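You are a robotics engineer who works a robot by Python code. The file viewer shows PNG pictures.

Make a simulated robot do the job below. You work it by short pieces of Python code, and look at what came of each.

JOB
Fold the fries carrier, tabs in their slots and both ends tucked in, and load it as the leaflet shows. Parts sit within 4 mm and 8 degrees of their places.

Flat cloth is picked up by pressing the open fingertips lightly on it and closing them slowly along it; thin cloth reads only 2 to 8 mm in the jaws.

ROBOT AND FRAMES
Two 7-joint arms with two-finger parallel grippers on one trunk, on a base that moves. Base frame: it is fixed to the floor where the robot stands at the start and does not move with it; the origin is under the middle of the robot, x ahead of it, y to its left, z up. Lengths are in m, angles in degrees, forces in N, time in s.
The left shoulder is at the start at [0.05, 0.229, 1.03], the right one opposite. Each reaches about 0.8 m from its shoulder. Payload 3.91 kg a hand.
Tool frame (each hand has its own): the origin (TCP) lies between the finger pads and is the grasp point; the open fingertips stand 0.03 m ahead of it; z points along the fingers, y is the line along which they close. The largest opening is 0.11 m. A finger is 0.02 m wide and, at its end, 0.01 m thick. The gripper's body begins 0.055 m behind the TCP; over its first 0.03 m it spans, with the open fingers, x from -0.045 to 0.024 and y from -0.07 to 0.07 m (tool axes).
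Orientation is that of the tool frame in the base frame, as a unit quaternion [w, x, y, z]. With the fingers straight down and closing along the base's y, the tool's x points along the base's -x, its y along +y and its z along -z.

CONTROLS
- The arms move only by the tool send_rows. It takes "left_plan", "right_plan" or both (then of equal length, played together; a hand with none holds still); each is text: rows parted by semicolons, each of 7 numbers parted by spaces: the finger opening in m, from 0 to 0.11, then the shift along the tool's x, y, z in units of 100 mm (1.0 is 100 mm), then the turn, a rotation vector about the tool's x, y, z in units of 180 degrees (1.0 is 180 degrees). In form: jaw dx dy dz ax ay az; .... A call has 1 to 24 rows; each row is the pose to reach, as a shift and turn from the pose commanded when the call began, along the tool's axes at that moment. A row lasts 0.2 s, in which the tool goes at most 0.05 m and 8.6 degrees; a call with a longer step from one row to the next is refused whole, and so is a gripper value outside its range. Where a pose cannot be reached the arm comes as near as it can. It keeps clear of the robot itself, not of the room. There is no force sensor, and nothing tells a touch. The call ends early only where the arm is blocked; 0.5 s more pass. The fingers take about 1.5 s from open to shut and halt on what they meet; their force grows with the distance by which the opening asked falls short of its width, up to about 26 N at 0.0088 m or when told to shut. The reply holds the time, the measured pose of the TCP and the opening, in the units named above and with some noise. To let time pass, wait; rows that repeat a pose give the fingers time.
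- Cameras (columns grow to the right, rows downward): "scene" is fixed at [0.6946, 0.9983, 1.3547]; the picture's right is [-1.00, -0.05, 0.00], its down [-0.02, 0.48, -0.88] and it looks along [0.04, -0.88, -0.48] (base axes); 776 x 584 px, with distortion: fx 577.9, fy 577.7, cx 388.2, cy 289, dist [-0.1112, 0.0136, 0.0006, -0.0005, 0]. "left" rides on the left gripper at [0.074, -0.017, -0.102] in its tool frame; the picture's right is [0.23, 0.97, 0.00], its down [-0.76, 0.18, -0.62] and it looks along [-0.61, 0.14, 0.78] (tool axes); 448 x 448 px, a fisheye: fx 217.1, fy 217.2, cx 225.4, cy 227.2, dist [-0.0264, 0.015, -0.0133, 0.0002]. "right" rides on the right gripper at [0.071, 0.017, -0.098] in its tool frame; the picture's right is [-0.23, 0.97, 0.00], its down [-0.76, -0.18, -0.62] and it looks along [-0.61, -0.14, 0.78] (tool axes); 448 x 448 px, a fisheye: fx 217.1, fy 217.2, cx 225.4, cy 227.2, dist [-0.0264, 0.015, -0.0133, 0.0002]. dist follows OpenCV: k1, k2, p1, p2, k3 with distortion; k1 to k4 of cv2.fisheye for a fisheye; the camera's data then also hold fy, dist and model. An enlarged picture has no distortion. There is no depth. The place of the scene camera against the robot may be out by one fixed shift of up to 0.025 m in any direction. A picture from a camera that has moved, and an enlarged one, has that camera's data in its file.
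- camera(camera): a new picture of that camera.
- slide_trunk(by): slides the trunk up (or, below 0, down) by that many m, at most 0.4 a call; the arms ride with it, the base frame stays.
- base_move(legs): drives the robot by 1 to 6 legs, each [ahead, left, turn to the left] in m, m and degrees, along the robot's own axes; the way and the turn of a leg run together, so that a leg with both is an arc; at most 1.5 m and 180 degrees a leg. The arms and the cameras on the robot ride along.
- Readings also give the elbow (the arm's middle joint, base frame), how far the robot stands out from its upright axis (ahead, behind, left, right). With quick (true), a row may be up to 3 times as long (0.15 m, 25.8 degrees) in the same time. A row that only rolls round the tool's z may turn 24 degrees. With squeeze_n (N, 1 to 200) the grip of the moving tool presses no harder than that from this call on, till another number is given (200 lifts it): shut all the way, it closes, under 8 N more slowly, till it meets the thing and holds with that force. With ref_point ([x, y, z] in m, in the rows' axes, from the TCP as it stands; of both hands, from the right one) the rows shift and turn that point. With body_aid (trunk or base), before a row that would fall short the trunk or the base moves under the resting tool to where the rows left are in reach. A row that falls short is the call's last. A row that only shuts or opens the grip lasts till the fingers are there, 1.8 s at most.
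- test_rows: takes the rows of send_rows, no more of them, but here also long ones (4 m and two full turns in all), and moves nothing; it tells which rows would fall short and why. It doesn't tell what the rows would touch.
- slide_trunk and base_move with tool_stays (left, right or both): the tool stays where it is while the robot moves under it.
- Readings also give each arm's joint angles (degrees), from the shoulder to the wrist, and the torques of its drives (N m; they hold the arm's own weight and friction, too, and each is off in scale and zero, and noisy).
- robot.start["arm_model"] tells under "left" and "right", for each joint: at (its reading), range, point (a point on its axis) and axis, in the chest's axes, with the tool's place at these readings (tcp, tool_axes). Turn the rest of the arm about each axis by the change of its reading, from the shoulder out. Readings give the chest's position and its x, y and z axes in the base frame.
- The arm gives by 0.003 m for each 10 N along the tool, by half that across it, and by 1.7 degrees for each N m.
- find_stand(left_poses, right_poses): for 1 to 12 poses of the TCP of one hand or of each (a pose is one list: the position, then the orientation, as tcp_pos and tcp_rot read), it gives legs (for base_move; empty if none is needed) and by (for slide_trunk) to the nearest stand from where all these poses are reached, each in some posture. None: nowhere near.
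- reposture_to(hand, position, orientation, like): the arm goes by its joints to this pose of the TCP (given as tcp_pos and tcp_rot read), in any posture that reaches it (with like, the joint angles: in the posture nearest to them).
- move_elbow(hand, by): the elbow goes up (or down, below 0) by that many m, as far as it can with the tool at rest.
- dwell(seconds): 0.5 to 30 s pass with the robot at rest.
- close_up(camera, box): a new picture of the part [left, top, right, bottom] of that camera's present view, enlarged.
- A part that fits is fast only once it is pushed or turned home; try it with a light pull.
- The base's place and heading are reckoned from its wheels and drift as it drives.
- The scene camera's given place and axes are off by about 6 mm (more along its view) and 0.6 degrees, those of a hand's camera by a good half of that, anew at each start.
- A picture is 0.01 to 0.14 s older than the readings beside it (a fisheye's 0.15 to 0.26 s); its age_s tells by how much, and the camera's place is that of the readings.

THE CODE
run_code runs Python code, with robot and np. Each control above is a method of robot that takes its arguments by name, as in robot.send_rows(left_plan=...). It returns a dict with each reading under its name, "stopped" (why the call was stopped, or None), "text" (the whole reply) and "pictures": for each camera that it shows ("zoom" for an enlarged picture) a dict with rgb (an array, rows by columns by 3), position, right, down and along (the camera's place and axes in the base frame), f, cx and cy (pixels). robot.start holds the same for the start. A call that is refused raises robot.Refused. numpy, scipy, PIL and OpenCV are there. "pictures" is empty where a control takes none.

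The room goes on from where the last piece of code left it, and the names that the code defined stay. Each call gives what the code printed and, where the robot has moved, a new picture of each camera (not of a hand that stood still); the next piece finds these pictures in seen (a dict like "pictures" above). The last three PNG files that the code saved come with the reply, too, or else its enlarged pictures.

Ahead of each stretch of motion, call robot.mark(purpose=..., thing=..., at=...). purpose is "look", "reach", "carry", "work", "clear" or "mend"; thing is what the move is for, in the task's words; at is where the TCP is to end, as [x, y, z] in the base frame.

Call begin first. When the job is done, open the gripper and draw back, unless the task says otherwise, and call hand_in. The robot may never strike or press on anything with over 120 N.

Request:
begin()

```text
The code runs in /workdir/runs/start0.
t: 0.0
left_tcp_pos: [0.3936, 0.256, 1.109]
left_tcp_rot: [0.0, 0.0, 1.0, 0.0]
left_opening: 0.1099
left_joint angles: [128.9, 50.6, -91.1, 95.9, -60.5, 115.2, -128.1]
left_joint torques: [12.76, -4.27, 7.56, -3.78, -0.07, 0.09, -0.16]
left_elbow: [0.2152, 0.4583, 1.164]
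right_tcp_pos: [0.4051, -0.0975, 1.0672]
right_tcp_rot: [0.0, 0.0, 1.0, 0.0]
right_opening: 0.11
right_joint angles: [107.8, 27.1, -70.3, 95.2, -69.8, 115.2, -104.6]
right_joint torques: [11.01, -0.33, 5.3, -2.37, 0.05, -0.05, -0.07]
right_elbow: [0.3202, -0.3532, 1.1234]
trunk travel left (down, up): [-0.25, 0.253]
robot x, y, heading: [0.0001, 0.0012, 0.1]
stands out: [0.45, 0.295, 0.519, 0.421]
chest position: [0.0014, 0.0002, 1.0299]
chest axes: [[1.0, 0.0, 0.0], [0.0, 1.0, 0.0], [0.0, 0.0, 1.0]]
at 0 s; pictures: scene, right, left
```

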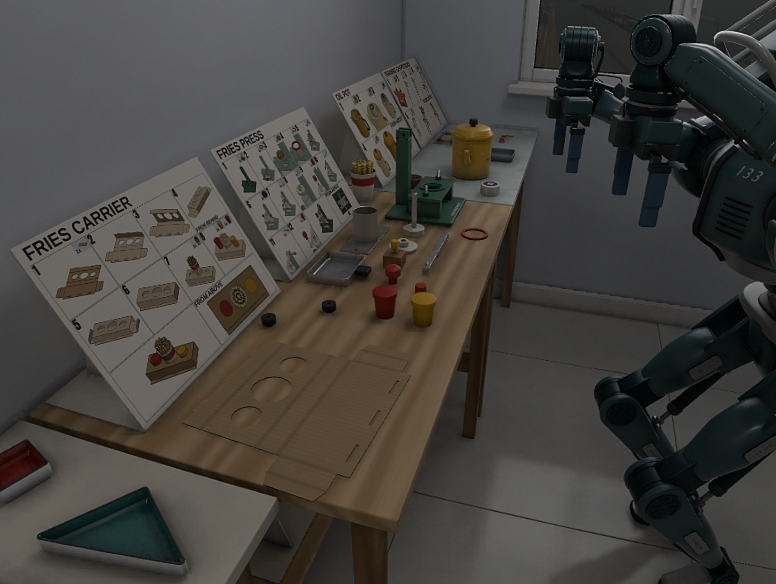

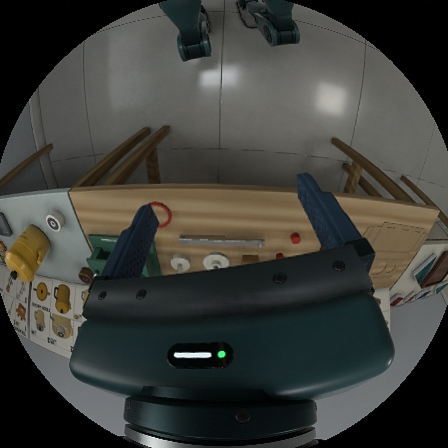

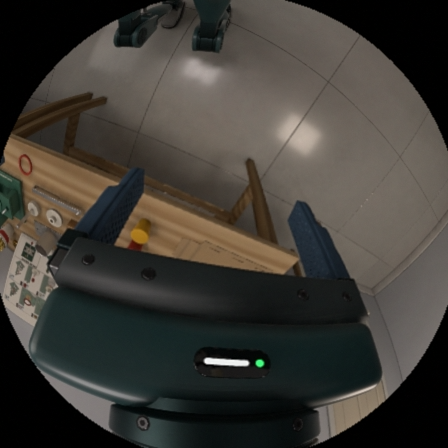

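```python
from PIL import Image
import cv2
print(robot.start.keys())
for k,v in robot.start['pictures'].items():
    print(k,{a:(b if a!='rgb' else b.shape) for a,b in v.items()})
print(robot.start['arm_model'])
def save(p,name,gain=1.0):
    a=p['rgb'] if isinstance(p,dict) else p
    a=np.clip(a.astype(float)*gain,0,255).astype(np.uint8)
    Image.fromarray(a).save(name)
r=robot.close_up(camera='scene',box=[0,150,290,440])
print(r['text'])
z=r['pictures']['zoom'];print({a:(b if a!='rgb' else b.shape) for a,b in z.items()})
save(z,'leaf.png',1.9)
r=robot.close_up(camera='scene',box=[170,270,450,520])
save(r['pictures']['zoom'],'blank.png',1.9)
```

```text
dict_keys(['stopped', 'text', 't', 'left_tcp_pos', 'left_tcp_rot', 'left_opening', 'left_joint angles', 'left_joint torques', 'left_elbow', 'right_tcp_pos', 'right_tcp_rot', 'right_opening', 'right_joint angles', 'right_joint torques', 'right_elbow', 'trunk travel left (down, up)', 'robot x, y, heading', 'stands out', 'chest position', 'chest axes', 'pictures', 'arm_model'])
scene {'position': array([0.6946, 0.9983, 1.3547]), 'right': array([-0.9989, -0.0463,  0.    ]), 'down': array([-0.0223,  0.4812, -0.8763]), 'along': array([ 0.0406, -0.8754, -0.4817]), 'f': 577.9, 'cx': 388.2, 'cy': 289.0, 'fy': 577.7, 'dist': array([-0.1112,  0.0136,  0.0006, -0.0005,  0.    ]), 'model': 'radial', 'age_s': 0.024, 'rgb': (584, 776, 3)}
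right {'position': array([ 0.3341, -0.0831,  1.1649]), 'right': array([ 2.269e-01,  9.739e-01, -5.000e-04]), 'down': array([ 0.7615, -0.1772,  0.6235]), 'along': array([ 0.6071, -0.1418, -0.7818]), 'f': 217.1, 'cx': 225.4, 'cy': 227.2, 'fy': 217.2, 'dist': array([-0.0264,  0.015 , -0.0133,  0.0002]), 'model': 'fisheye', 'age_s': 0.2, 'rgb': (448, 448, 3)}
left {'position': array([0.321 , 0.2374, 1.2112]), 'right': array([-2.281e-01,  9.736e-01, -2.000e-04]), 'down': array([0.7616, 0.1785, 0.6229]), 'along': array([ 0.6066,  0.142 , -0.7823]), 'f': 217.1, 'cx': 225.4, 'cy': 227.2, 'fy': 217.2, 'dist': array([-0.0264,  0.015 , -0.0133,  0.0002]), 'model': 'fisheye', 'age_s': 0.229, 'rgb': (448, 448, 3)}
{'left': {'at': [128.89, 50.55, -91.15, 95.94, -60.51, 115.16, -128.1], 'range': [[-66.0, 170.0], [-23.0, 147.0], [-147.0, 147.0], [2.0, 144.0], [-164.0, 164.0], [-115.0, 115.0], [-172.0, 172.0]], 'point': [[0.05, 0.1646, 0.0], [0.05, 0.229, 0.0], [0.096, 0.3008, 0.0371], [0.2156, 0.4557, 0.133], [0.2804, 0.4014, 0.1828], [0.3944, 0.2562, 0.2695], [0.3944, 0.2562, 0.2145]], 'axis': [[0.0, -1.0, 0.0], [-0.6278, 0.0, 0.7784], [-0.4945, -0.7722, -0.3989], [0.6156, 0.0127, -0.7879], [-0.5591, 0.7117, -0.4253], [0.7865, 0.6176, -0.0003], [0.0001, 0.0003, 1.0]], 'slides': [False, False, False, False, False, False, False], 'tcp': [0.3944, 0.2562, 0.0795], 'tool_axes': [[-1.0, -0.0007, 0.0001], [-0.0007, 1.0, -0.0003], [-0.0001, -0.0003, -1.0]]}, 'right': {'at': [107.81, 27.1, -70.34, 95.15, -69.84, 115.16, -104.6], 'range': [[-66.0, 170.0], [-23.0, 147.0], [-147.0, 147.0], [2.0, 144.0], [-164.0, 164.0], [-115.0, 115.0], [-172.0, 172.0]], 'point': [[0.05, -0.1646, 0.0], [0.05, -0.229, 0.0], [0.1288, -0.2714, 0.0253], [0.3189, -0.3535, 0.0934], [0.3582, -0.2769, 0.1405], [0.4047, -0.0983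, 0.2272], [0.4047, -0.0983, 0.1722]], 'axis': [[0.0, -1.0, 0.0], [0.3058, 0.0, -0.9521], [0.8476, -0.4555, 0.2722], [-0.4339, -0.2996, 0.8497], [0.2281, 0.8758, 0.4253], [-0.9677, 0.252, 0.0001], [-0.0001, 0.0002, -1.0]], 'slides': [False, False, False, False, False, False, False], 'tcp': [0.4047, -0.0982, 0.0372], 'tool_axes': [[-1.0, -0.0001, 0.0001], [-0.0001, 1.0, 0.0002], [-0.0001, 0.0002, -1.0]]}}
1.89 times; it has an f, cx and cy of its own
{'position': array([0.6946, 0.9983, 1.3547]), 'right': array([-0.9989, -0.0463,  0.    ]), 'down': array([-0.0223,  0.4812, -0.8763]), 'along': array([ 0.0406, -0.8754, -0.4817]), 'f': 1093.6, 'cx': 820.3, 'cy': 279.9, 'age_s': 0.024, 'rgb': (584, 776, 3)}
at 0 s; pictures: leaf.png, blank.png
```

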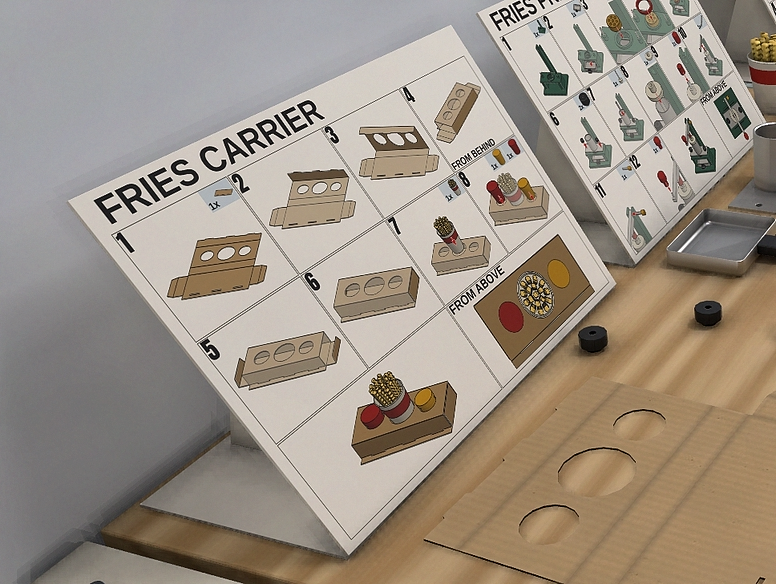

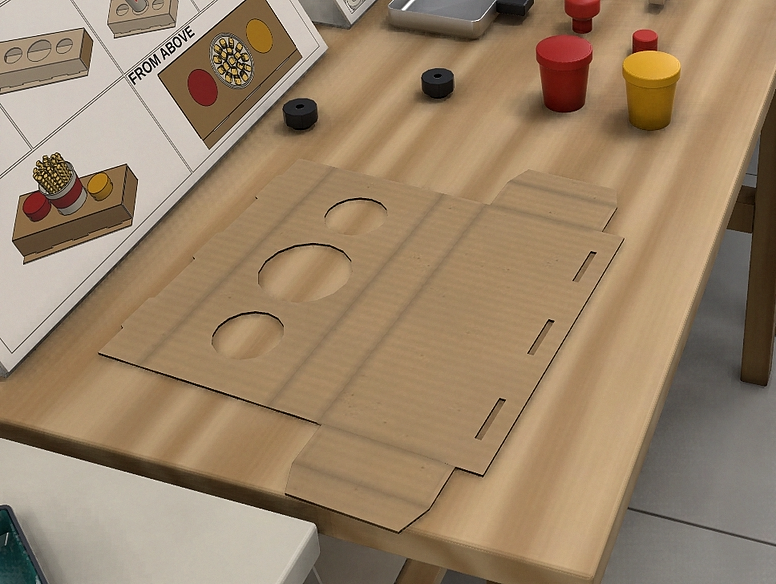

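```python
def zoom(cam,box,name=None,gain=1.9):
    r=robot.close_up(camera=cam,box=box)
    z=r['pictures']['zoom']
    if name: save(z,name,gain)
    return z
z1=zoom('scene',[40,205,170,303],'a.png')
z2=zoom('scene',[135,175,265,273],'b.png')
z3=zoom('scene',[75,265,205,363],'c.png')
```

```text
at 0 s; pictures: a.png, b.png, c.png
```

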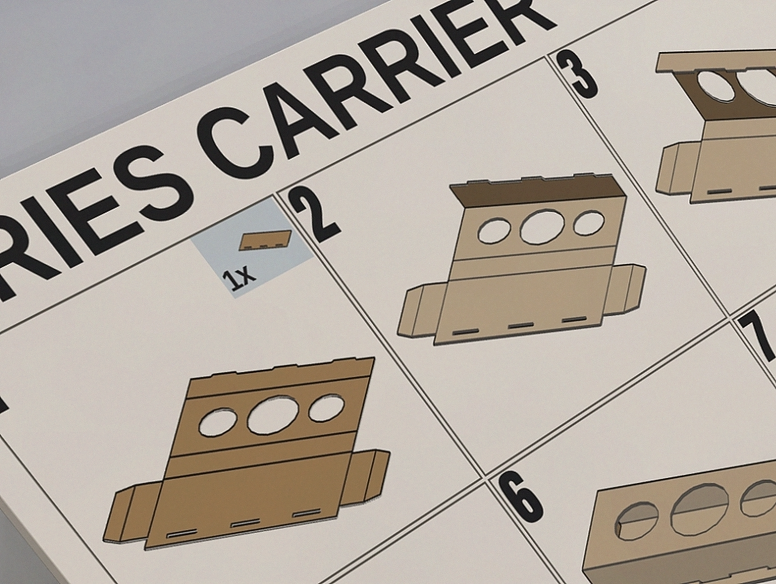

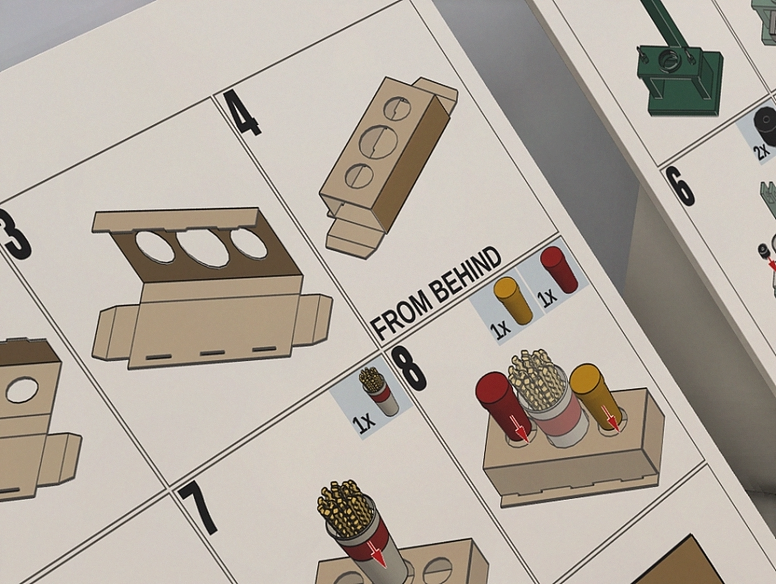

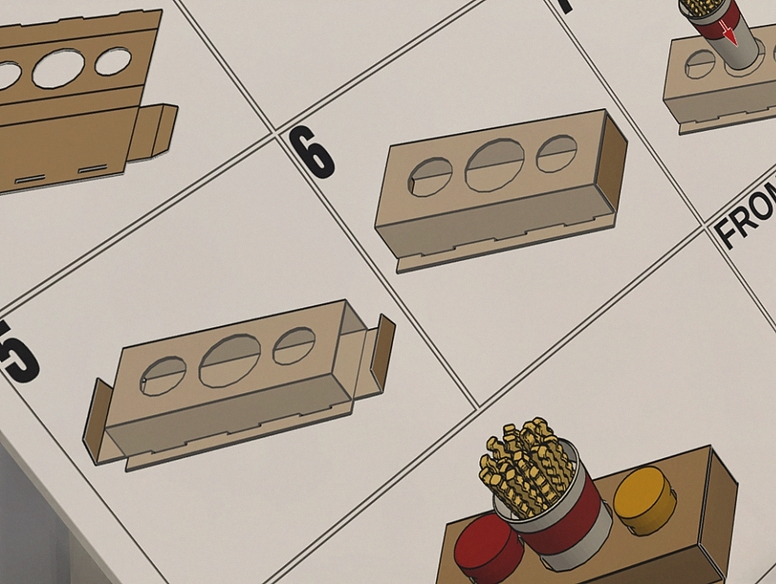

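```python
z4=zoom('scene',[165,205,295,303],'a.png')
z5=zoom('scene',[120,305,250,403],'b.png')
z6=zoom('scene',[180,250,310,348],'c.png')
```

```text
at 0 s; pictures: a.png, b.png, c.png
```

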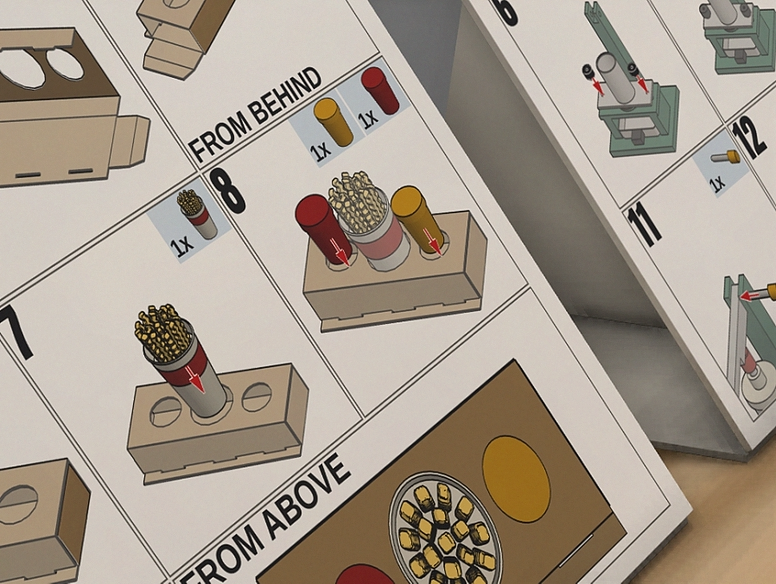

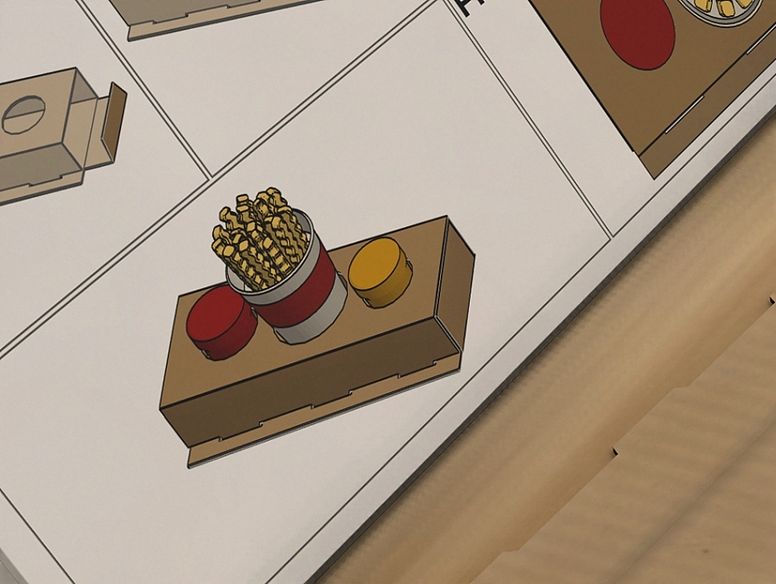

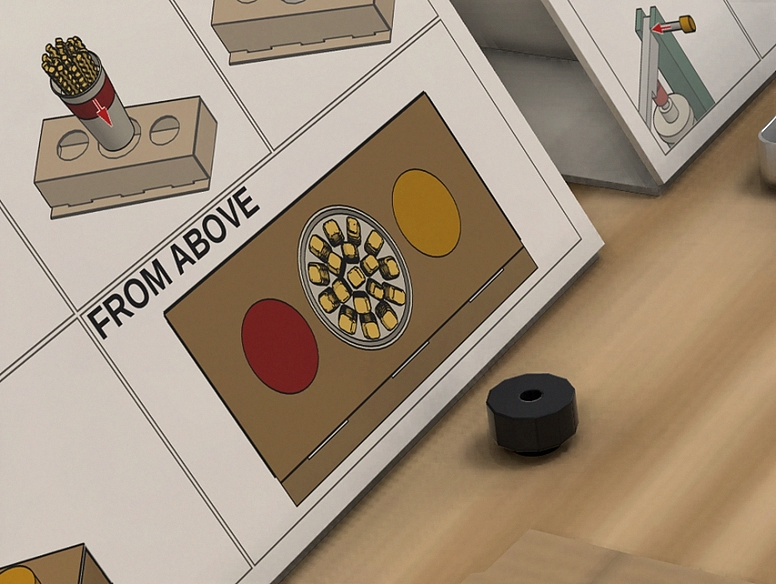

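```python
z7=zoom('scene',[300,110,540,290],'a.png')
z8=zoom('scene',[330,150,420,240],'b.png')
z9=zoom('scene',[340,240,470,338],'c.png')
```

```text
at 0 s; pictures: a.png, b.png, c.png
```

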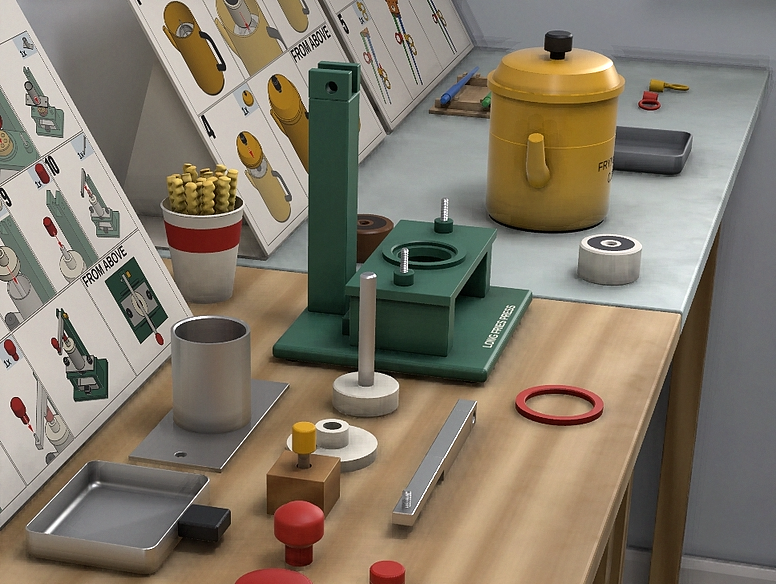

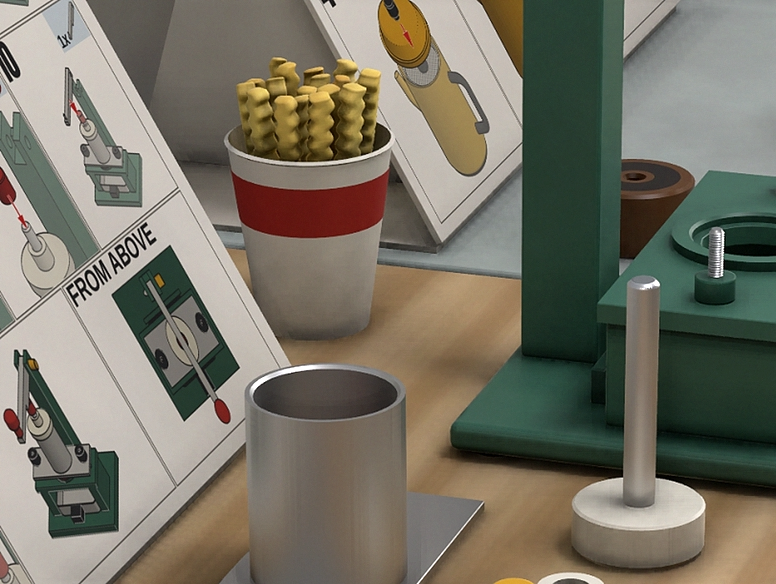

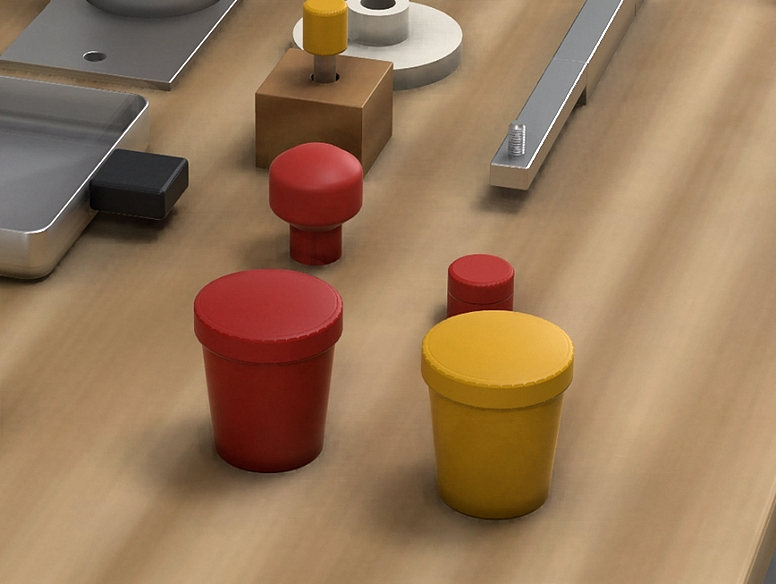

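```python
zb1=zoom('scene',[175,340,305,438],'a.png')
zb2=zoom('scene',[290,335,420,433],'b.png')
zb3=zoom('scene',[250,410,380,508],'c.png')
```

```text
at 0 s; pictures: a.png, b.png, c.png
```

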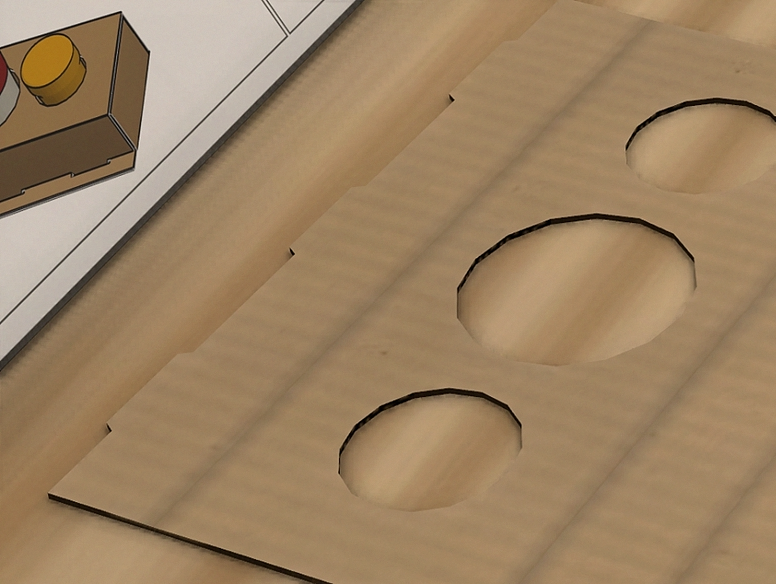

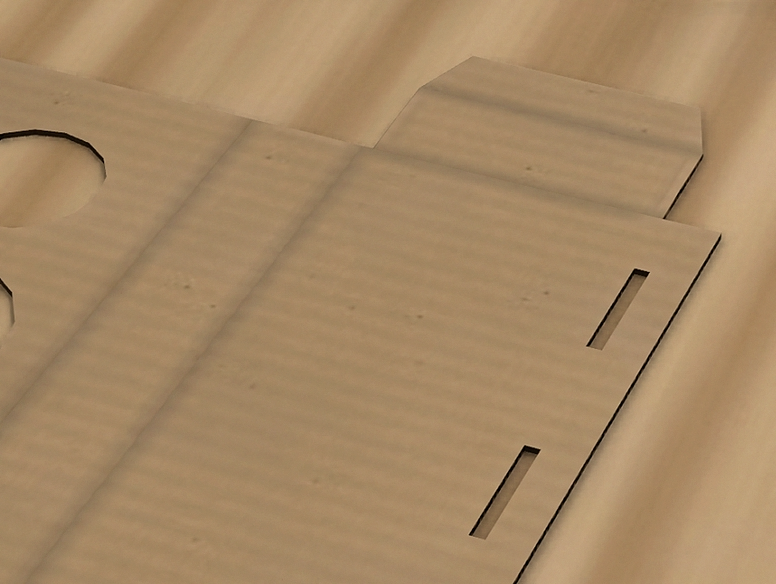

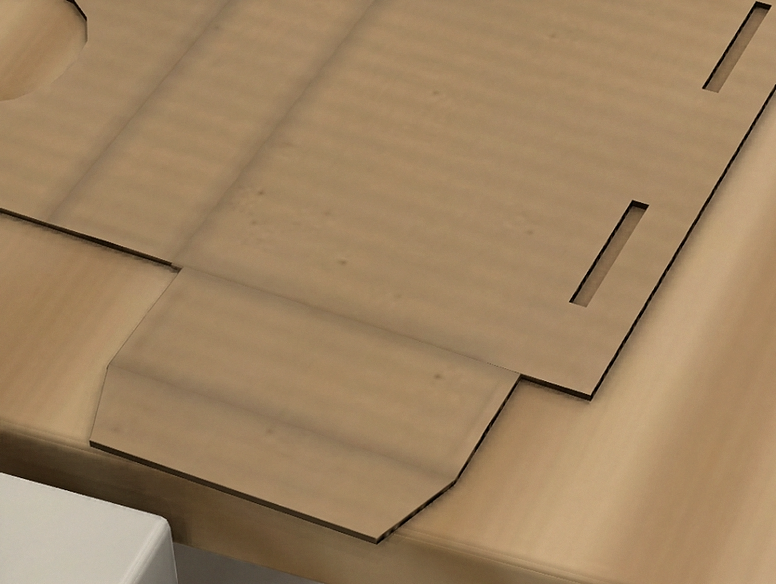

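```python
from scipy.spatial.transform import Rotation as R
def ray(p,u,v):
    fx=p['f'];fy=p.get('fy',fx)
    K=np.array([[fx,0,p['cx']],[0,fy,p['cy']],[0,0,1.]])
    pt=np.array([[[u,v]]],float)
    m=p.get('model')
    if m=='fisheye':
        xd=(u-p['cx'])/fx; yd=(v-p['cy'])/fy; rd=np.hypot(xd,yd); th=rd
        k=p['dist']
        for _ in range(30):
            g=th*(1+k[0]*th**2+k[1]*th**4+k[2]*th**6+k[3]*th**8)-rd
            dg=1+3*k[0]*th**2+5*k[1]*th**4+7*k[2]*th**6+9*k[3]*th**8
            th-=g/dg
        s=np.sin(th)/max(rd,1e-9)
        c=np.array([xd*s,yd*s,np.cos(th)])
    elif m=='radial':
        q=cv2.undistortPointsIter(pt,K,np.array(p['dist']),None,None,(3,100,1e-10))[0,0]
        c=np.array([q[0],q[1],1])
    else:
        c=np.array([(u-p['cx'])/fx,(v-p['cy'])/fy,1])
    d=c[0]*np.array(p['right'])+c[1]*np.array(p['down'])+c[2]*np.array(p['along'])
    return np.array(p['position'],float),d/np.linalg.norm(d)
def proj(p,X):
    X=np.atleast_2d(X)-p['position']
    c=np.stack([X@p['right'],X@p['down'],X@p['along']],1)
    fx=p['f'];fy=p.get('fy',fx);m=p.get('model')
    if m=='fisheye':
        r=np.hypot(c[:,0],c[:,1]);th=np.arctan2(r,c[:,2]);k=p['dist']
        rd=th*(1+k[0]*th**2+k[1]*th**4+k[2]*th**6+k[3]*th**8)
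        x=c[:,0]/r*rd;y=c[:,1]/r*rd
    else:
        x=c[:,0]/c[:,2];y=c[:,1]/c[:,2]
        if m=='radial':
            k1,k2,p1,p2,k3=p['dist'];r2=x*x+y*y;f=1+k1*r2+k2*r2**2+k3*r2**3
            x,y=x*f+2*p1*x*y+p2*(r2+2*x*x),y*f+p1*(r2+2*y*y)+2*p2*x*y
    return np.stack([x*fx+p['cx'],y*fy+p['cy']],1)
def onz(p,u,v,z):
    o,d=ray(p,u,v);return o+d*(z-o[2])/d[2]
def tri(*obs):
    A=np.zeros((3,3));b=np.zeros(3);rs=[ray(*o) for o in obs]
    for o,d in rs:
        M=np.eye(3)-np.outer(d,d);A+=M;b+=M@o
    X=np.linalg.solve(A,b)
    return X,[np.linalg.norm(np.cross(X-o,d)) for o,d in rs]
np.set_printoptions(precision=4,suppress=True,linewidth=160)
zr1=zoom('right',[130,170,250,290],'a.png',1.3)
zr2=zoom('right',[335,180,445,290],'b.png',1.3)
zl1=zoom('left',[120,185,320,300],'c.png',1.3)
for z in (zr1,zr2,zl1): print({a:(b if a!='rgb' else b.shape) for a,b in z.items()})
```

```text
{'position': array([ 0.3341, -0.0831,  1.1649]), 'right': array([ 0.2269,  0.9739, -0.0005]), 'down': array([ 0.7615, -0.1772,  0.6235]), 'along': array([ 0.6071, -0.1418, -0.7818]), 'f': 730.6, 'cx': 359.3, 'cy': 212.8, 'age_s': 0.2, 'rgb': (448, 448, 3)}
{'position': array([ 0.3341, -0.0831,  1.1649]), 'right': array([ 0.2269,  0.9739, -0.0005]), 'down': array([ 0.7615, -0.1772,  0.6235]), 'along': array([ 0.6071, -0.1418, -0.7818]), 'f': 352.5, 'cx': -196.6, 'cy': 198.8, 'age_s': 0.2, 'rgb': (448, 448, 3)}
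{'position': array([0.321 , 0.2374, 1.2112]), 'right': array([-0.2281,  0.9736, -0.0002]), 'down': array([0.7616, 0.1785, 0.6229]), 'along': array([ 0.6066,  0.142 , -0.7823]), 'f': 428.2, 'cx': 238.0, 'cy': 187.6, 'age_s': 0.229, 'rgb': (448, 448, 3)}
at 0 s; pictures: a.png, b.png, c.png
```

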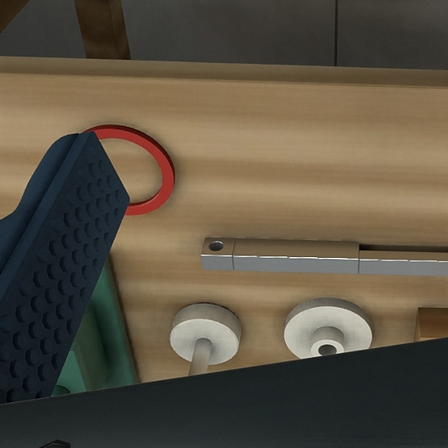

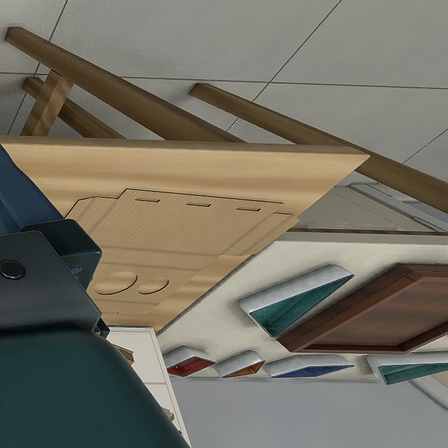

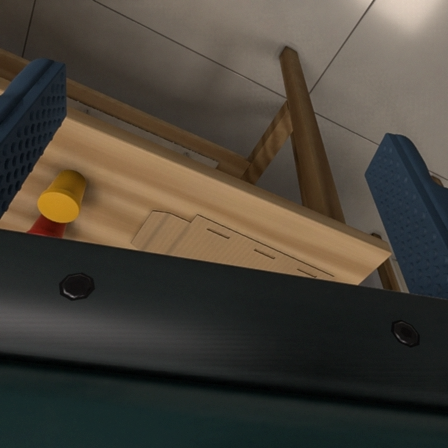

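```python
zl2=zoom('left',[170,228,245,275],'a.png',1.3)
zl3=zoom('left',[230,235,305,285],'b.png',1.3)
zr3=zoom('right',[360,205,425,280],'c.png',1.3)
for n in 'abc':
    im=Image.open(n+'.png');im.resize((896,896),Image.LANCZOS).save(n+'.png')
```

```text
at 0 s; pictures: a.png, b.png, c.png
```

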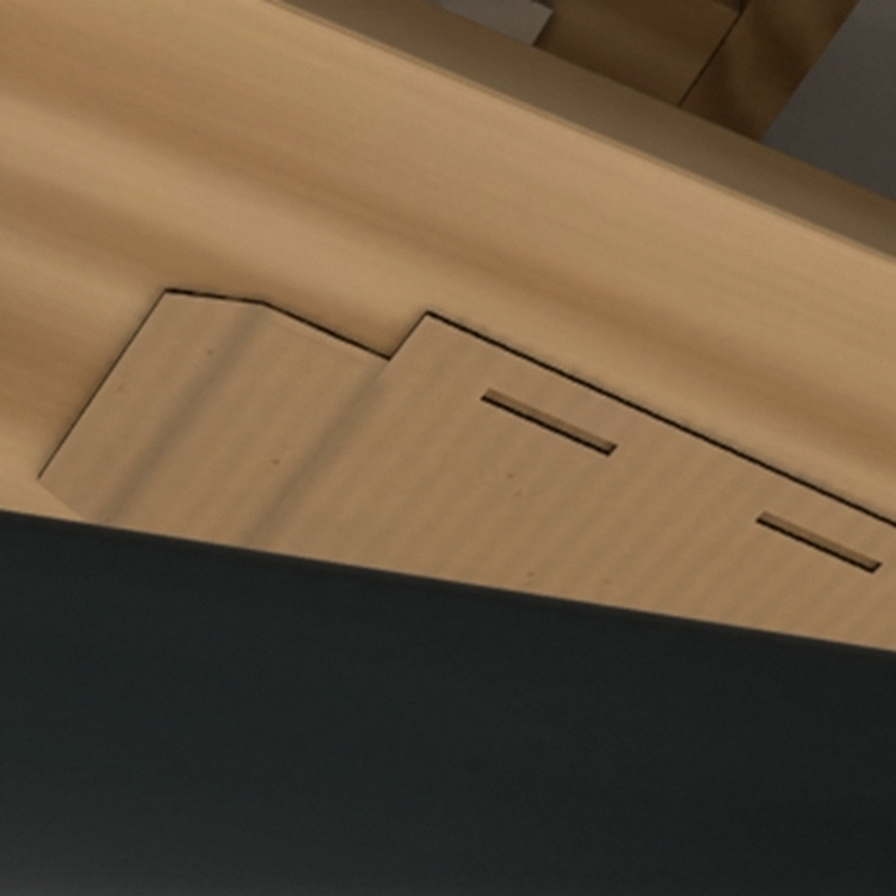

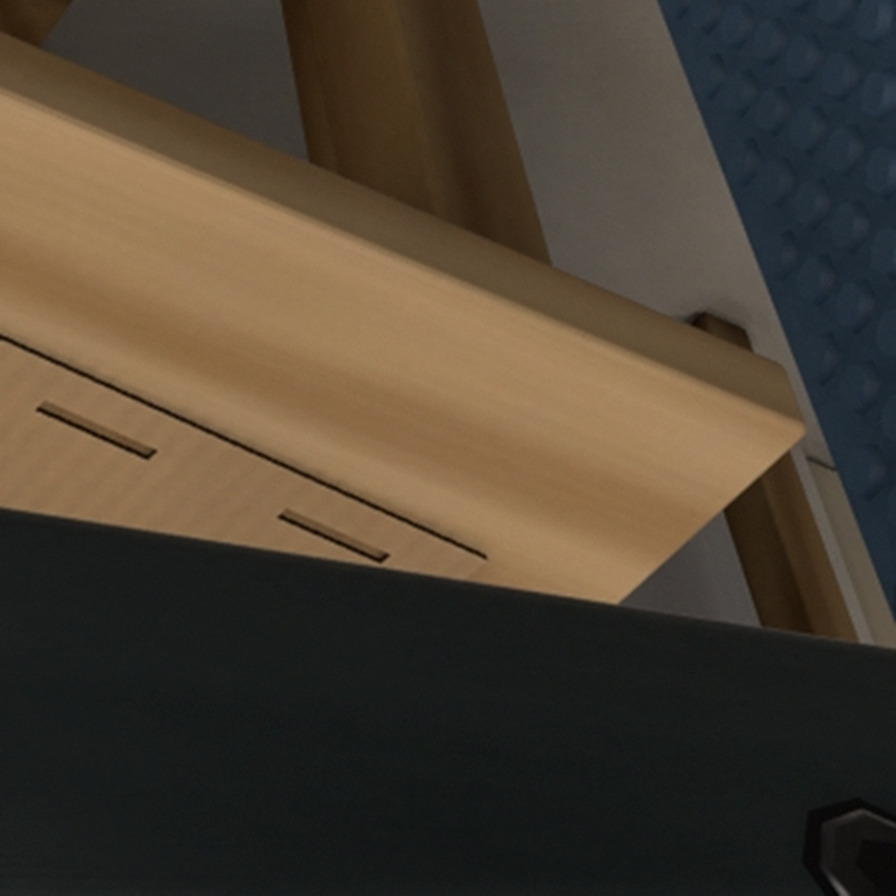

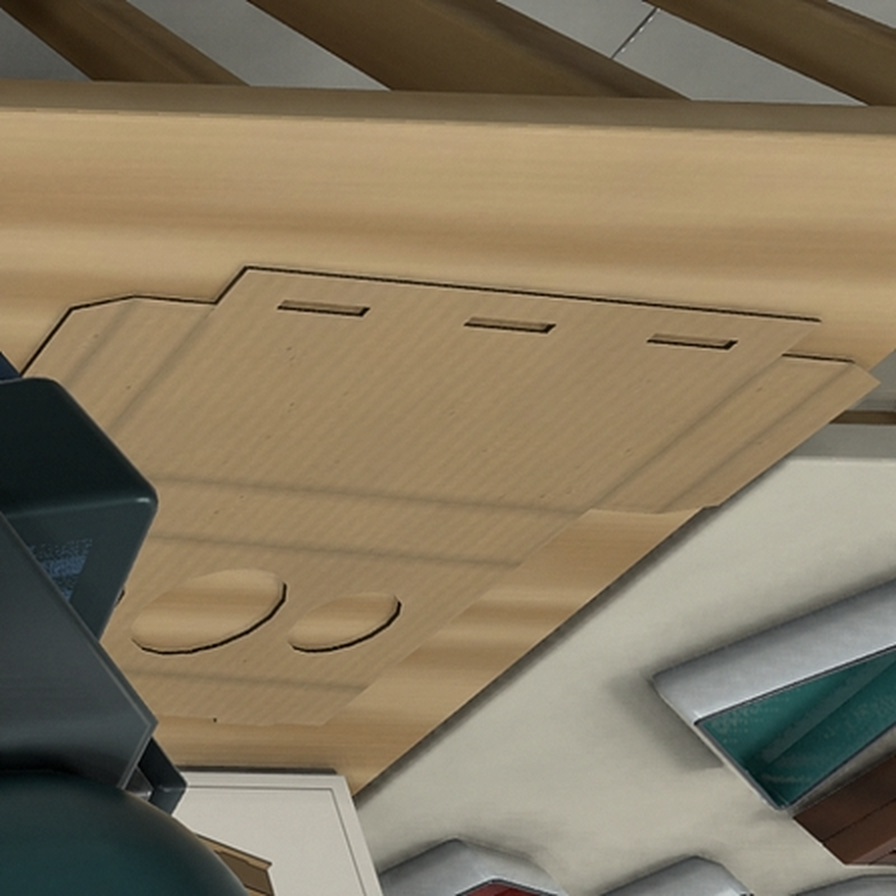

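```python
h=lambda p,u,v:(p,(u+.5)/2-.5,(v+.5)/2-.5)
pts={
'FR':[(zb2,720,234),h(zl2,427,315),h(zr3,246,269)],
'FL':[(zb3,591,396),h(zl3,487,558),h(zr3,820,322)],
'notchR':[(zb2,663,217),h(zl2,390,359),h(zr3,215,304)],
'flapRtip':[(zb2,701,107),h(zl2,166,293),h(zr3,72,309)],
'slotR_far_l':[(zb2,587,345),h(zl2,608,452),h(zr3,362,314)],
'slotL_far_l':[(zb3,570,301),h(zl3,381,560),h(zr3,730,347)],
}
for k,o in pts.items():
    print(k,'all',*tri(*o),'\n   LR',*tri(o[1],o[2]),'\n   SL',*tri(o[0],o[1]),'\n   SR',*tri(o[0],o[2]))
```

```text
FR all [0.6955 0.2669 0.7988] [np.float64(0.003155457649779329), np.float64(0.004081504522004507), np.float64(0.0048270810435304436)] 
   LR [0.7069 0.2718 0.7883] [np.float64(0.0006443861382250329), np.float64(0.000644386138224904)] 
   SL [0.6926 0.2708 0.8025] [np.float64(0.00040014956885531716), np.float64(0.00040014956885539636)] 
   SR [0.6946 0.2627 0.7981] [np.float64(0.002794990597165251), np.float64(0.002794990597164975)]
FL all [0.7709 0.4836 0.7981] [np.float64(0.003440826899502419), np.float64(0.004911806309722541), np.float64(0.0061343259319924515)] 
   LR [0.7894 0.4984 0.7834] [np.float64(0.000628221770760081), np.float64(0.0006282217707600836)] 
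   SL [0.7673 0.4869 0.8021] [np.float64(0.0005828629016387829), np.float64(0.0005828629016388153)] 
   SR [0.7708 0.479  0.7959] [np.float64(0.003510060973547146), np.float64(0.0035100609735471983)]
notchR all [0.7105 0.2609 0.7991] [np.float64(0.0028340627067958194), np.float64(0.004202419273296446), np.float64(0.004662671440090629)] 
   LR [0.7222 0.2658 0.7884] [np.float64(0.0006155313319673497), np.float64(0.000615531331967095)] 
   SL [0.7077 0.2649 0.8028] [np.float64(5.757981988837946e-05), np.float64(5.757981988822812e-05)] 
   SR [0.7097 0.2567 0.7984] [np.float64(0.0023979139788466775), np.float64(0.0023979139788467634)]
flapRtip all [0.7011 0.21   0.7997] [np.float64(0.002782789671585219), np.float64(0.0039757482176466345), np.float64(0.00419802247236927)] 
   LR [0.7116 0.2133 0.79  ] [np.float64(0.00025091069742468546), np.float64(0.00025091069742464594)] 
   SL [0.6985 0.2142 0.8035] [np.float64(0.0002704253803984859), np.float64(0.00027042538039838377)] 
   SR [0.7    0.2061 0.7991] [np.float64(0.0021339022018832723), np.float64(0.002133902201883333)]
slotR_far_l all [0.7283 0.3152 0.7988] [np.float64(0.002649947572869229), np.float64(0.004086224972723694), np.float64(0.004592697786460232)] 
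   LR [0.7405 0.3215 0.7881] [np.float64(0.0004992326315870611), np.float64(0.0004992326315869547)] 
   SL [0.7256 0.3186 0.8023] [np.float64(9.000029230689208e-05), np.float64(9.000029230677395e-05)] 
   SR [0.7277 0.311  0.7978] [np.float64(0.0023052302176319807), np.float64(0.002305230217631975)]
slotL_far_l all [0.7778 0.4569 0.7985] [np.float64(0.002730296769687695), np.float64(0.004527363942254915), np.float64(0.005233025830729766)] 
   LR [0.794  0.4691 0.7856] [np.float64(0.0003204389198269282), np.float64(0.0003204389198268898)] 
   SL [0.7747 0.46   0.8022] [np.float64(0.0002683316816080147), np.float64(0.0002683316816075742)] 
   SR [0.7776 0.4526 0.7965] [np.float64(0.0026176207825728015), np.float64(0.002617620782572742)]
at 0 s; pictures: none, as the robot has not moved
```

```python
Z0=0.800
S={
'FR':(zb2,720,234),'FL':(zb3,591,396),'notchR':(zb2,663,217),'notchL':(zb3,520,374),
'flapR_c_f':(zb2,703,154),'flapR_t_f':(zb2,701,107),'flapR_t_b':(zb2,473,56),'flapR_c_b':(zb2,420,88),'flapR_root_b':(zb2,373,147),
'flapL_c_f':(zb3,456,480),'flapL_t_f':(zb3,378,538),'flapL_t_b':(zb3,90,441),'flapL_c_b':(zb3,108,366),'flapL_root_b':(zb3,181,268),
'c1R':(zb2,361,146),'c2R':(zb2,252,119),'c1L':(zb3,172,262),'c2L':(zb3,50,221),
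'c3L':(zb1,155,527),'c3R':(zb1,650,19),'BL':(zb1,48,493),'BR':(zb1,557,0),
'tabL_l':(zb1,106,424),'tabL_lroot':(zb1,111,430),'tabL_r':(zb1,176,354),'tabL_rroot':(zb1,191,352),
'tabM_l':(zb1,290,248),'tabM_lroot':(zb1,295,252),'tabM_r':(zb1,352,187),'tabR_l':(zb1,449,95),
'slotR_rf':(zb2,650,271),'slotR_rb':(zb2,635,268),'slotR_lb':(zb2,587,345),'slotR_lf':(zb2,602,349),
'slotM_rf':(zb2,541,449),'slotM_rb':(zb2,525,445),'slotM_lb':(zb2,470,534),'slotM_lf':(zb2,486,539),
'slotL_rf':(zb3,649,205),'slotL_rb':(zb3,632,200),'slotL_lb':(zb3,570,301),'slotL_lf':(zb3,587,306),
'hM_a':(zb1,457,303),'hM_b':(zb1,696,275),'hM_t':(zb1,597,213),'hM_d':(zb1,558,366),
'hL_a':(zb1,338,464),'hL_b':(zb1,522,435),'hL_t':(zb1,448,388),'hL_d':(zb1,412,511),
'hR_a':(zb1,626,155),'hR_t':(zb1,716,98),'hR_d':(zb1,693,193),
}
P={k:onz(*v,Z0) for k,v in S.items()}
ev=(P['FL']-P['FR']);L=np.linalg.norm(ev);ev/=L;eu=np.array([ev[1],-ev[0],0]);O=(P['FL']+P['FR'])/2
print(L,np.degrees(np.arctan2(eu[1],eu[0])),O)
for k,v in P.items(): print(f"{k:14s}",v[:2],f" u={1000*(v-O)@eu:7.1f} v={1000*(v-O)@ev:7.1f}")
sc=robot.start['pictures']['scene']
for k,(u,v) in {'tab corner FL':(398,521),'tab front':(515,205),'tab BL':(30,415),'leaflet foot L':(146,430),'leaflet foot R':(281,287),'knob1':(269,324),'knob2':(329,310),'red':(385,314),'yel':(424,322),'fries':(363,200),'white corner':(276,498)}.items():
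    q=onz(sc,u,v,Z0);print(k,q,f" u={1000*(q-O)@eu:7.1f} v={1000*(q-O)@ev:7.1f}")
```

```text
0.2300095898234585 -18.990789770576846 [0.7297 0.3767 0.8   ]
FR             [0.6923 0.268 ]  u=    0.0 v= -115.0
FL             [0.7672 0.4855]  u=    0.0 v=  115.0
notchR         [0.7077 0.2612]  u=   16.8 v= -116.4
notchL         [0.7834 0.48  ]  u=   17.2 v=  115.1
flapR_c_f      [0.6974 0.232 ]  u=   16.5 v= -147.3
flapR_t_f      [0.6983 0.2096]  u=   24.7 v= -168.2
flapR_t_b      [0.7646 0.1872]  u=   94.6 v= -167.9
flapR_c_b      [0.7784 0.204 ]  u=  102.3 v= -147.5
flapR_root_b   [0.7889 0.233 ]  u=  102.7 v= -116.7
flapL_c_f      [0.7933 0.5098]  u=   16.8 v=  146.5
flapL_t_f      [0.8074 0.5257]  u=   24.9 v=  166.1
flapL_t_b      [0.8733 0.5029]  u=   94.7 v=  166.1
flapL_c_b      [0.8744 0.4819]  u=  102.6 v=  146.5
flapL_root_b   [0.8646 0.4521]  u=  103.0 v=  115.1
c1R            [0.7923 0.2327]  u=  106.0 v= -115.9
c2R            [0.8242 0.2213]  u=  139.9 v= -116.3
c1L            [0.867  0.4504]  u=  105.9 v=  114.3
c2L            [0.8981 0.4388]  u=  139.0 v=  113.5
c3L            [0.9851 0.409 ]  u=  231.0 v=  113.6
c3R            [0.9113 0.1906]  u=  232.3 v= -116.9
BL             [1.0149 0.3986]  u=  262.5 v=  113.5
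BR             [0.9411 0.182 ]  u=  263.2 v= -115.4
tabL_l         [1.0095 0.3735]  u=  265.6 v=   88.0
tabL_lroot     [1.0075 0.3756]  u=  263.1 v=   89.3
tabL_r         [1.001  0.3464]  u=  266.4 v=   59.6
tabL_rroot     [0.9974 0.3455]  u=  263.3 v=   57.6
tabM_l         [0.9849 0.3023]  u=  265.5 v=   12.7
tabM_lroot     [0.9831 0.3039]  u=  263.3 v=   13.6
tabM_r         [0.976  0.2752]  u=  265.9 v=  -15.9
tabR_l         [0.9607 0.2313]  u=  265.7 v=  -62.4
slotR_rf       [0.7105 0.2848]  u=   11.8 v=  -93.2
slotR_rb       [0.7145 0.2837]  u=   15.9 v=  -93.0
slotR_lb       [0.7257 0.3159]  u=   16.0 v=  -58.9
slotR_lf       [0.7218 0.3173]  u=   11.8 v=  -58.8
slotM_rf       [0.7351 0.3561]  u=   11.8 v=  -17.7
slotM_rb       [0.7391 0.3548]  u=   16.0 v=  -17.6
slotM_lb       [0.7502 0.3871]  u=   16.0 v=   16.4
slotM_lf       [0.7463 0.3886]  u=   11.8 v=   16.6
slotL_rf       [0.7597 0.4273]  u=   11.9 v=   57.6
slotL_rb       [0.7639 0.4258]  u=   16.3 v=   57.5
slotL_lb       [0.7748 0.458 ]  u=   16.2 v=   91.6
slotL_lf       [0.7708 0.4594]  u=   12.0 v=   91.5
hM_a           [0.9346 0.323 ]  u=  211.2 v=   15.8
hM_b           [0.8746 0.3086]  u=  159.2 v=  -17.3
hM_t           [0.9065 0.2835]  u=  197.5 v=  -30.6
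hM_d           [0.9025 0.3465]  u=  173.2 v=   27.7
hL_a           [0.9478 0.3852]  u=  203.5 v=   79.0
hL_b           [0.9055 0.3727]  u=  167.5 v=   53.4
hL_t           [0.9283 0.3562]  u=  194.4 v=   45.2
hL_d           [0.9253 0.4007]  u=  177.1 v=   86.3
hR_a           [0.9042 0.2572]  u=  203.9 v=  -56.2
hR_t           [0.8844 0.2293]  u=  194.2 v=  -89.1
hR_d           [0.8823 0.2735]  u=  177.9 v=  -48.0
tab corner FL [0.7039 0.5495 0.8   ]  u=  -80.6 v=  155.0
tab front [ 0.4164 -0.5034  0.8   ]  u=   -9.9 v= -934.2
tab BL [1.2525 0.4008 0.8   ]  u=  486.4 v=  192.9
leaflet foot L [1.0622 0.4168 0.8   ]  u=  301.4 v=  146.1
leaflet foot R [ 0.9573 -0.0082  0.8   ]  u=  340.4 v= -289.9
knob1 [0.9499 0.131  0.8   ]  u=  288.2 v= -160.7
knob2 [0.8482 0.0769 0.8   ]  u=  209.6 v= -245.0
red [0.7428 0.0863 0.8   ]  u=  106.9 v= -270.4
yel [0.671  0.1109 0.8   ]  u=   31.0 v= -270.5
fries [ 0.8351 -0.5199  0.8   ]  u=  391.4 v= -813.5
white corner [0.8531 0.5233 0.8   ]  u=   68.9 v=  178.7
at 0 s; pictures: none, as the robot has not moved
```

```python
zw1=zoom('scene',[0,390,300,584],'a.png')
zr4=zoom('right',[385,225,448,320],'b.png',1.3)
im=Image.open('b.png');im.resize((896,896),Image.LANCZOS).save('b.png')
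zg=zoom('scene',[535,80,715,235],'c.png',2.2)
```

```text
at 0 s; pictures: a.png, b.png, c.png
```

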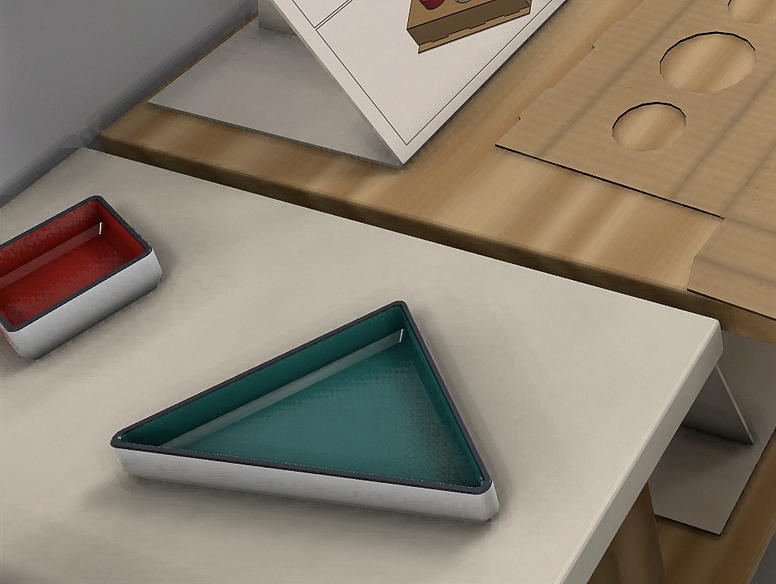

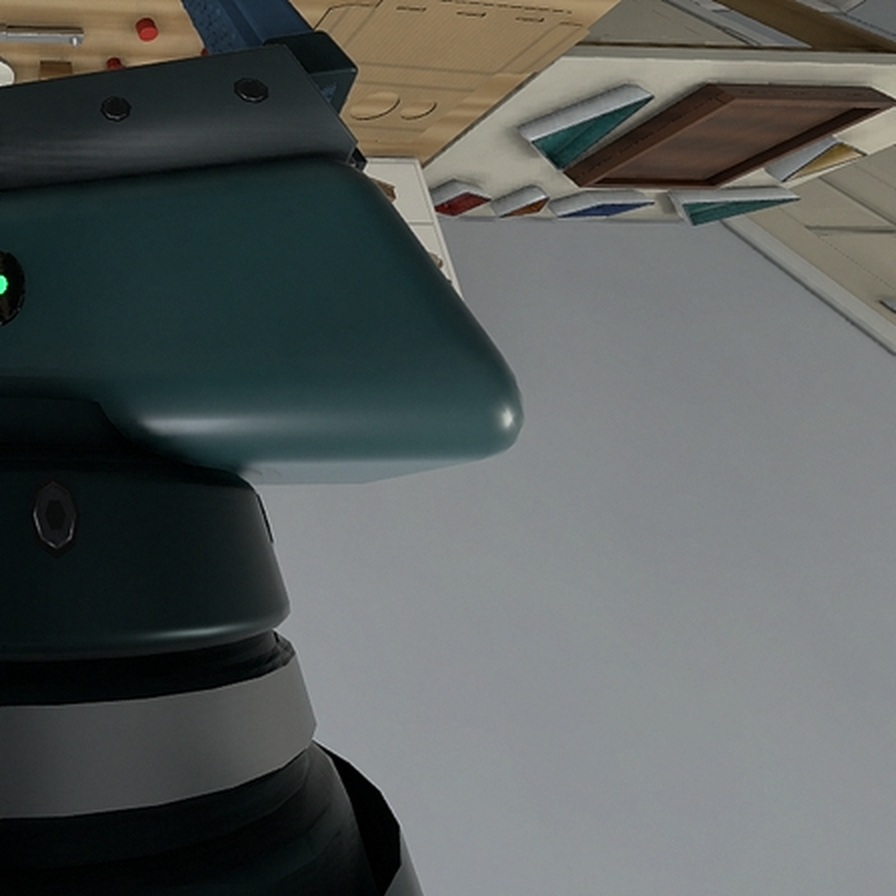

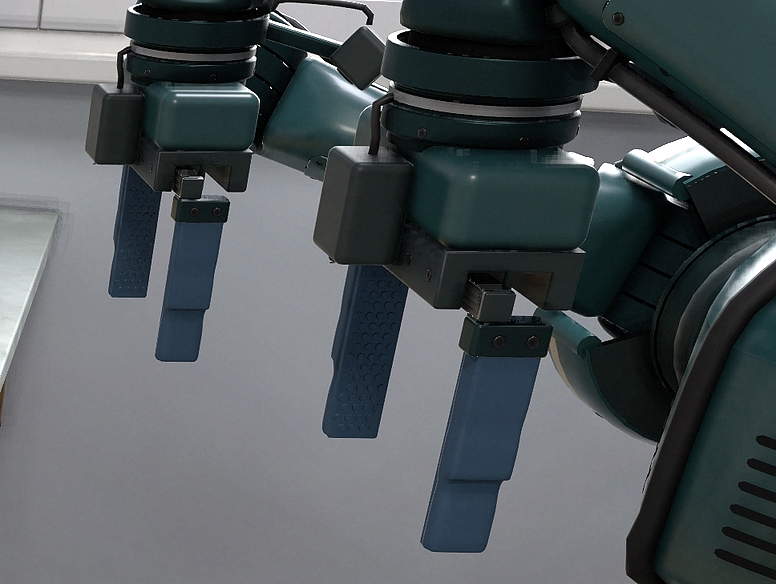

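```python
def uv(q): return f"u={1000*(q-O)@eu:7.1f} v={1000*(q-O)@ev:7.1f} z={q[2]:.4f}"
for k,o in {'tray tip near':[(zw1,490,487),h(zr4,652,95)],'tray tip right':[(zw1,402,302),h(zr4,531,142)],'tray tip far':[(zw1,113,443),h(zr4,560,172)],
 'tray right b':[(zw1,402,302),h(zr3,697,724)],'tray far b':[(zw1,113,443),h(zr3,788,808)],'leafletfoot':[(zw1,404,163),h(zr3,343,775)]}.items():
    X,e=tri(*o);print(k,X,uv(X),np.round(e,4))
for z in (0.80,0.78,0.76):
    print(z,uv(onz(zw1,719,321,z)),uv(onz(zw1,84,148,z)),uv(onz(zw1,556,583,z)),'| edge R',uv(onz(*h(zr3,800,457),z)),uv(onz(*h(zr3,890,460),z)))
print(uv(onz(zw1,100,136,.8)),uv(onz(zw1,660,281,.8)),uv(onz(zw1,400,214,.8)))
```

```text
tray tip near [0.9304 0.6301 0.8164] u=  107.3 v=  304.8 z=0.8164 [0.0024 0.0024]
tray tip right [1.0121 0.5317 0.8178] u=  216.5 v=  238.4 z=0.8178 [0.0026 0.0026]
tray tip far [1.1103 0.6161 0.8183] u=  281.9 v=  350.2 z=0.8183 [0.0042 0.0042]
tray right b [1.0118 0.5322 0.8185] u=  216.1 v=  238.8 z=0.8185 [0.0027 0.0027]
tray far b [1.1083 0.6175 0.8177] u=  279.6 v=  350.8 z=0.8177 [0.002 0.002]
leafletfoot [1.0637 0.4158 0.7996] u=  303.1 v=  145.6 z=0.7996 [0.0008 0.0008]
0.8 u=   67.7 v=  178.3 z=0.8000 u=  488.7 v=  207.0 z=0.8000 u=   59.0 v=  323.3 z=0.8000 | edge R u=   71.2 v=  163.1 z=0.8000 u=   69.1 v=  200.6 z=0.8000
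0.78 u=   78.7 v=  163.9 z=0.7800 u=  514.8 v=  193.7 z=0.7800 u=   69.7 v=  314.2 z=0.7800 | edge R u=   87.5 v=  202.9 z=0.7800 u=   85.2 v=  242.4 z=0.7800
0.76 u=   89.6 v=  149.6 z=0.7600 u=  540.9 v=  180.4 z=0.7600 u=   80.3 v=  305.1 z=0.7600 | edge R u=  103.7 v=  242.8 z=0.7600 u=  101.3 v=  284.3 z=0.7600
u=  489.3 v=  195.9 z=0.8000 u=  110.8 v=  167.0 z=0.8000 u=  274.2 v=  179.7 z=0.8000
at 0 s; pictures: none, as the robot has not moved
```

```python
AM=robot.start['arm_model']
def fk(side,q,full=False):
    m=AM[side];Rm=np.eye(3);t=np.zeros(3);pts=[];axs=[]
    for i in range(7):
        a=np.array(m['axis'][i]);a=a/np.linalg.norm(a);p=np.array(m['point'][i])
        pts.append(Rm@p+t);axs.append(Rm@a)
        Ri=R.from_rotvec(a*np.radians(q[i]-m['at'][i])).as_matrix()
        t=Rm@(p-Ri@p)+t;Rm=Rm@Ri
    pos=Rm@np.array(m['tcp'])+t;Ro=Rm@np.array(m['tool_axes']).T
    return (pos,Ro,np.array(pts),np.array(axs)) if full else (pos,Ro)
for s in ('left','right'):
    p,Ro,pts,axs=fk(s,[0,0,0,0,0,0,0],True);print(s,p,'\n',Ro,'\n',pts,'\n',axs)
zt1=zoom('scene',[340,420,470,560],'a.png')
zt2=zoom('scene',[440,180,560,300],'b.png')
zt3=zoom('scene',[540,130,776,584],'c.png',2.2)
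```

```text
left [ 0.05    0.2291 -0.8   ] 
 [[-1. -0. -0.]
 [-0.  1. -0.]
 [ 0. -0. -1.]] 
 [[ 0.05    0.1646  0.    ]
 [ 0.05    0.229   0.    ]
 [ 0.05    0.229  -0.093 ]
 [ 0.07    0.229  -0.31  ]
 [ 0.0499  0.229  -0.4061]
 [ 0.05    0.229  -0.61  ]
 [ 0.05    0.229  -0.665 ]] 
 [[ 0.     -1.      0.    ]
 [ 1.      0.     -0.0001]
 [-0.     -0.0001  1.    ]
 [ 0.0001 -1.      0.    ]
 [ 0.      0.0001  1.    ]
 [ 0.0001 -1.     -0.    ]
 [ 0.      0.      1.    ]]
right [ 0.05  -0.229 -0.8  ] 
 [[-1.     -0.0001 -0.    ]
 [-0.0001  1.     -0.    ]
 [ 0.     -0.     -1.    ]] 
 [[ 0.05   -0.1646  0.    ]
 [ 0.05   -0.229   0.    ]
 [ 0.05   -0.229  -0.093 ]
 [ 0.07   -0.229  -0.3101]
 [ 0.05   -0.229  -0.4061]
 [ 0.05   -0.229  -0.61  ]
 [ 0.05   -0.229  -0.665 ]] 
 [[ 0.     -1.      0.    ]
 [-1.      0.      0.0001]
 [-0.0001  0.0001 -1.    ]
 [-0.0001 -1.     -0.    ]
 [-0.      0.     -1.    ]
 [ 0.0001 -1.     -0.    ]
 [-0.     -0.     -1.    ]]
at 0 s; pictures: a.png, b.png, c.png
```

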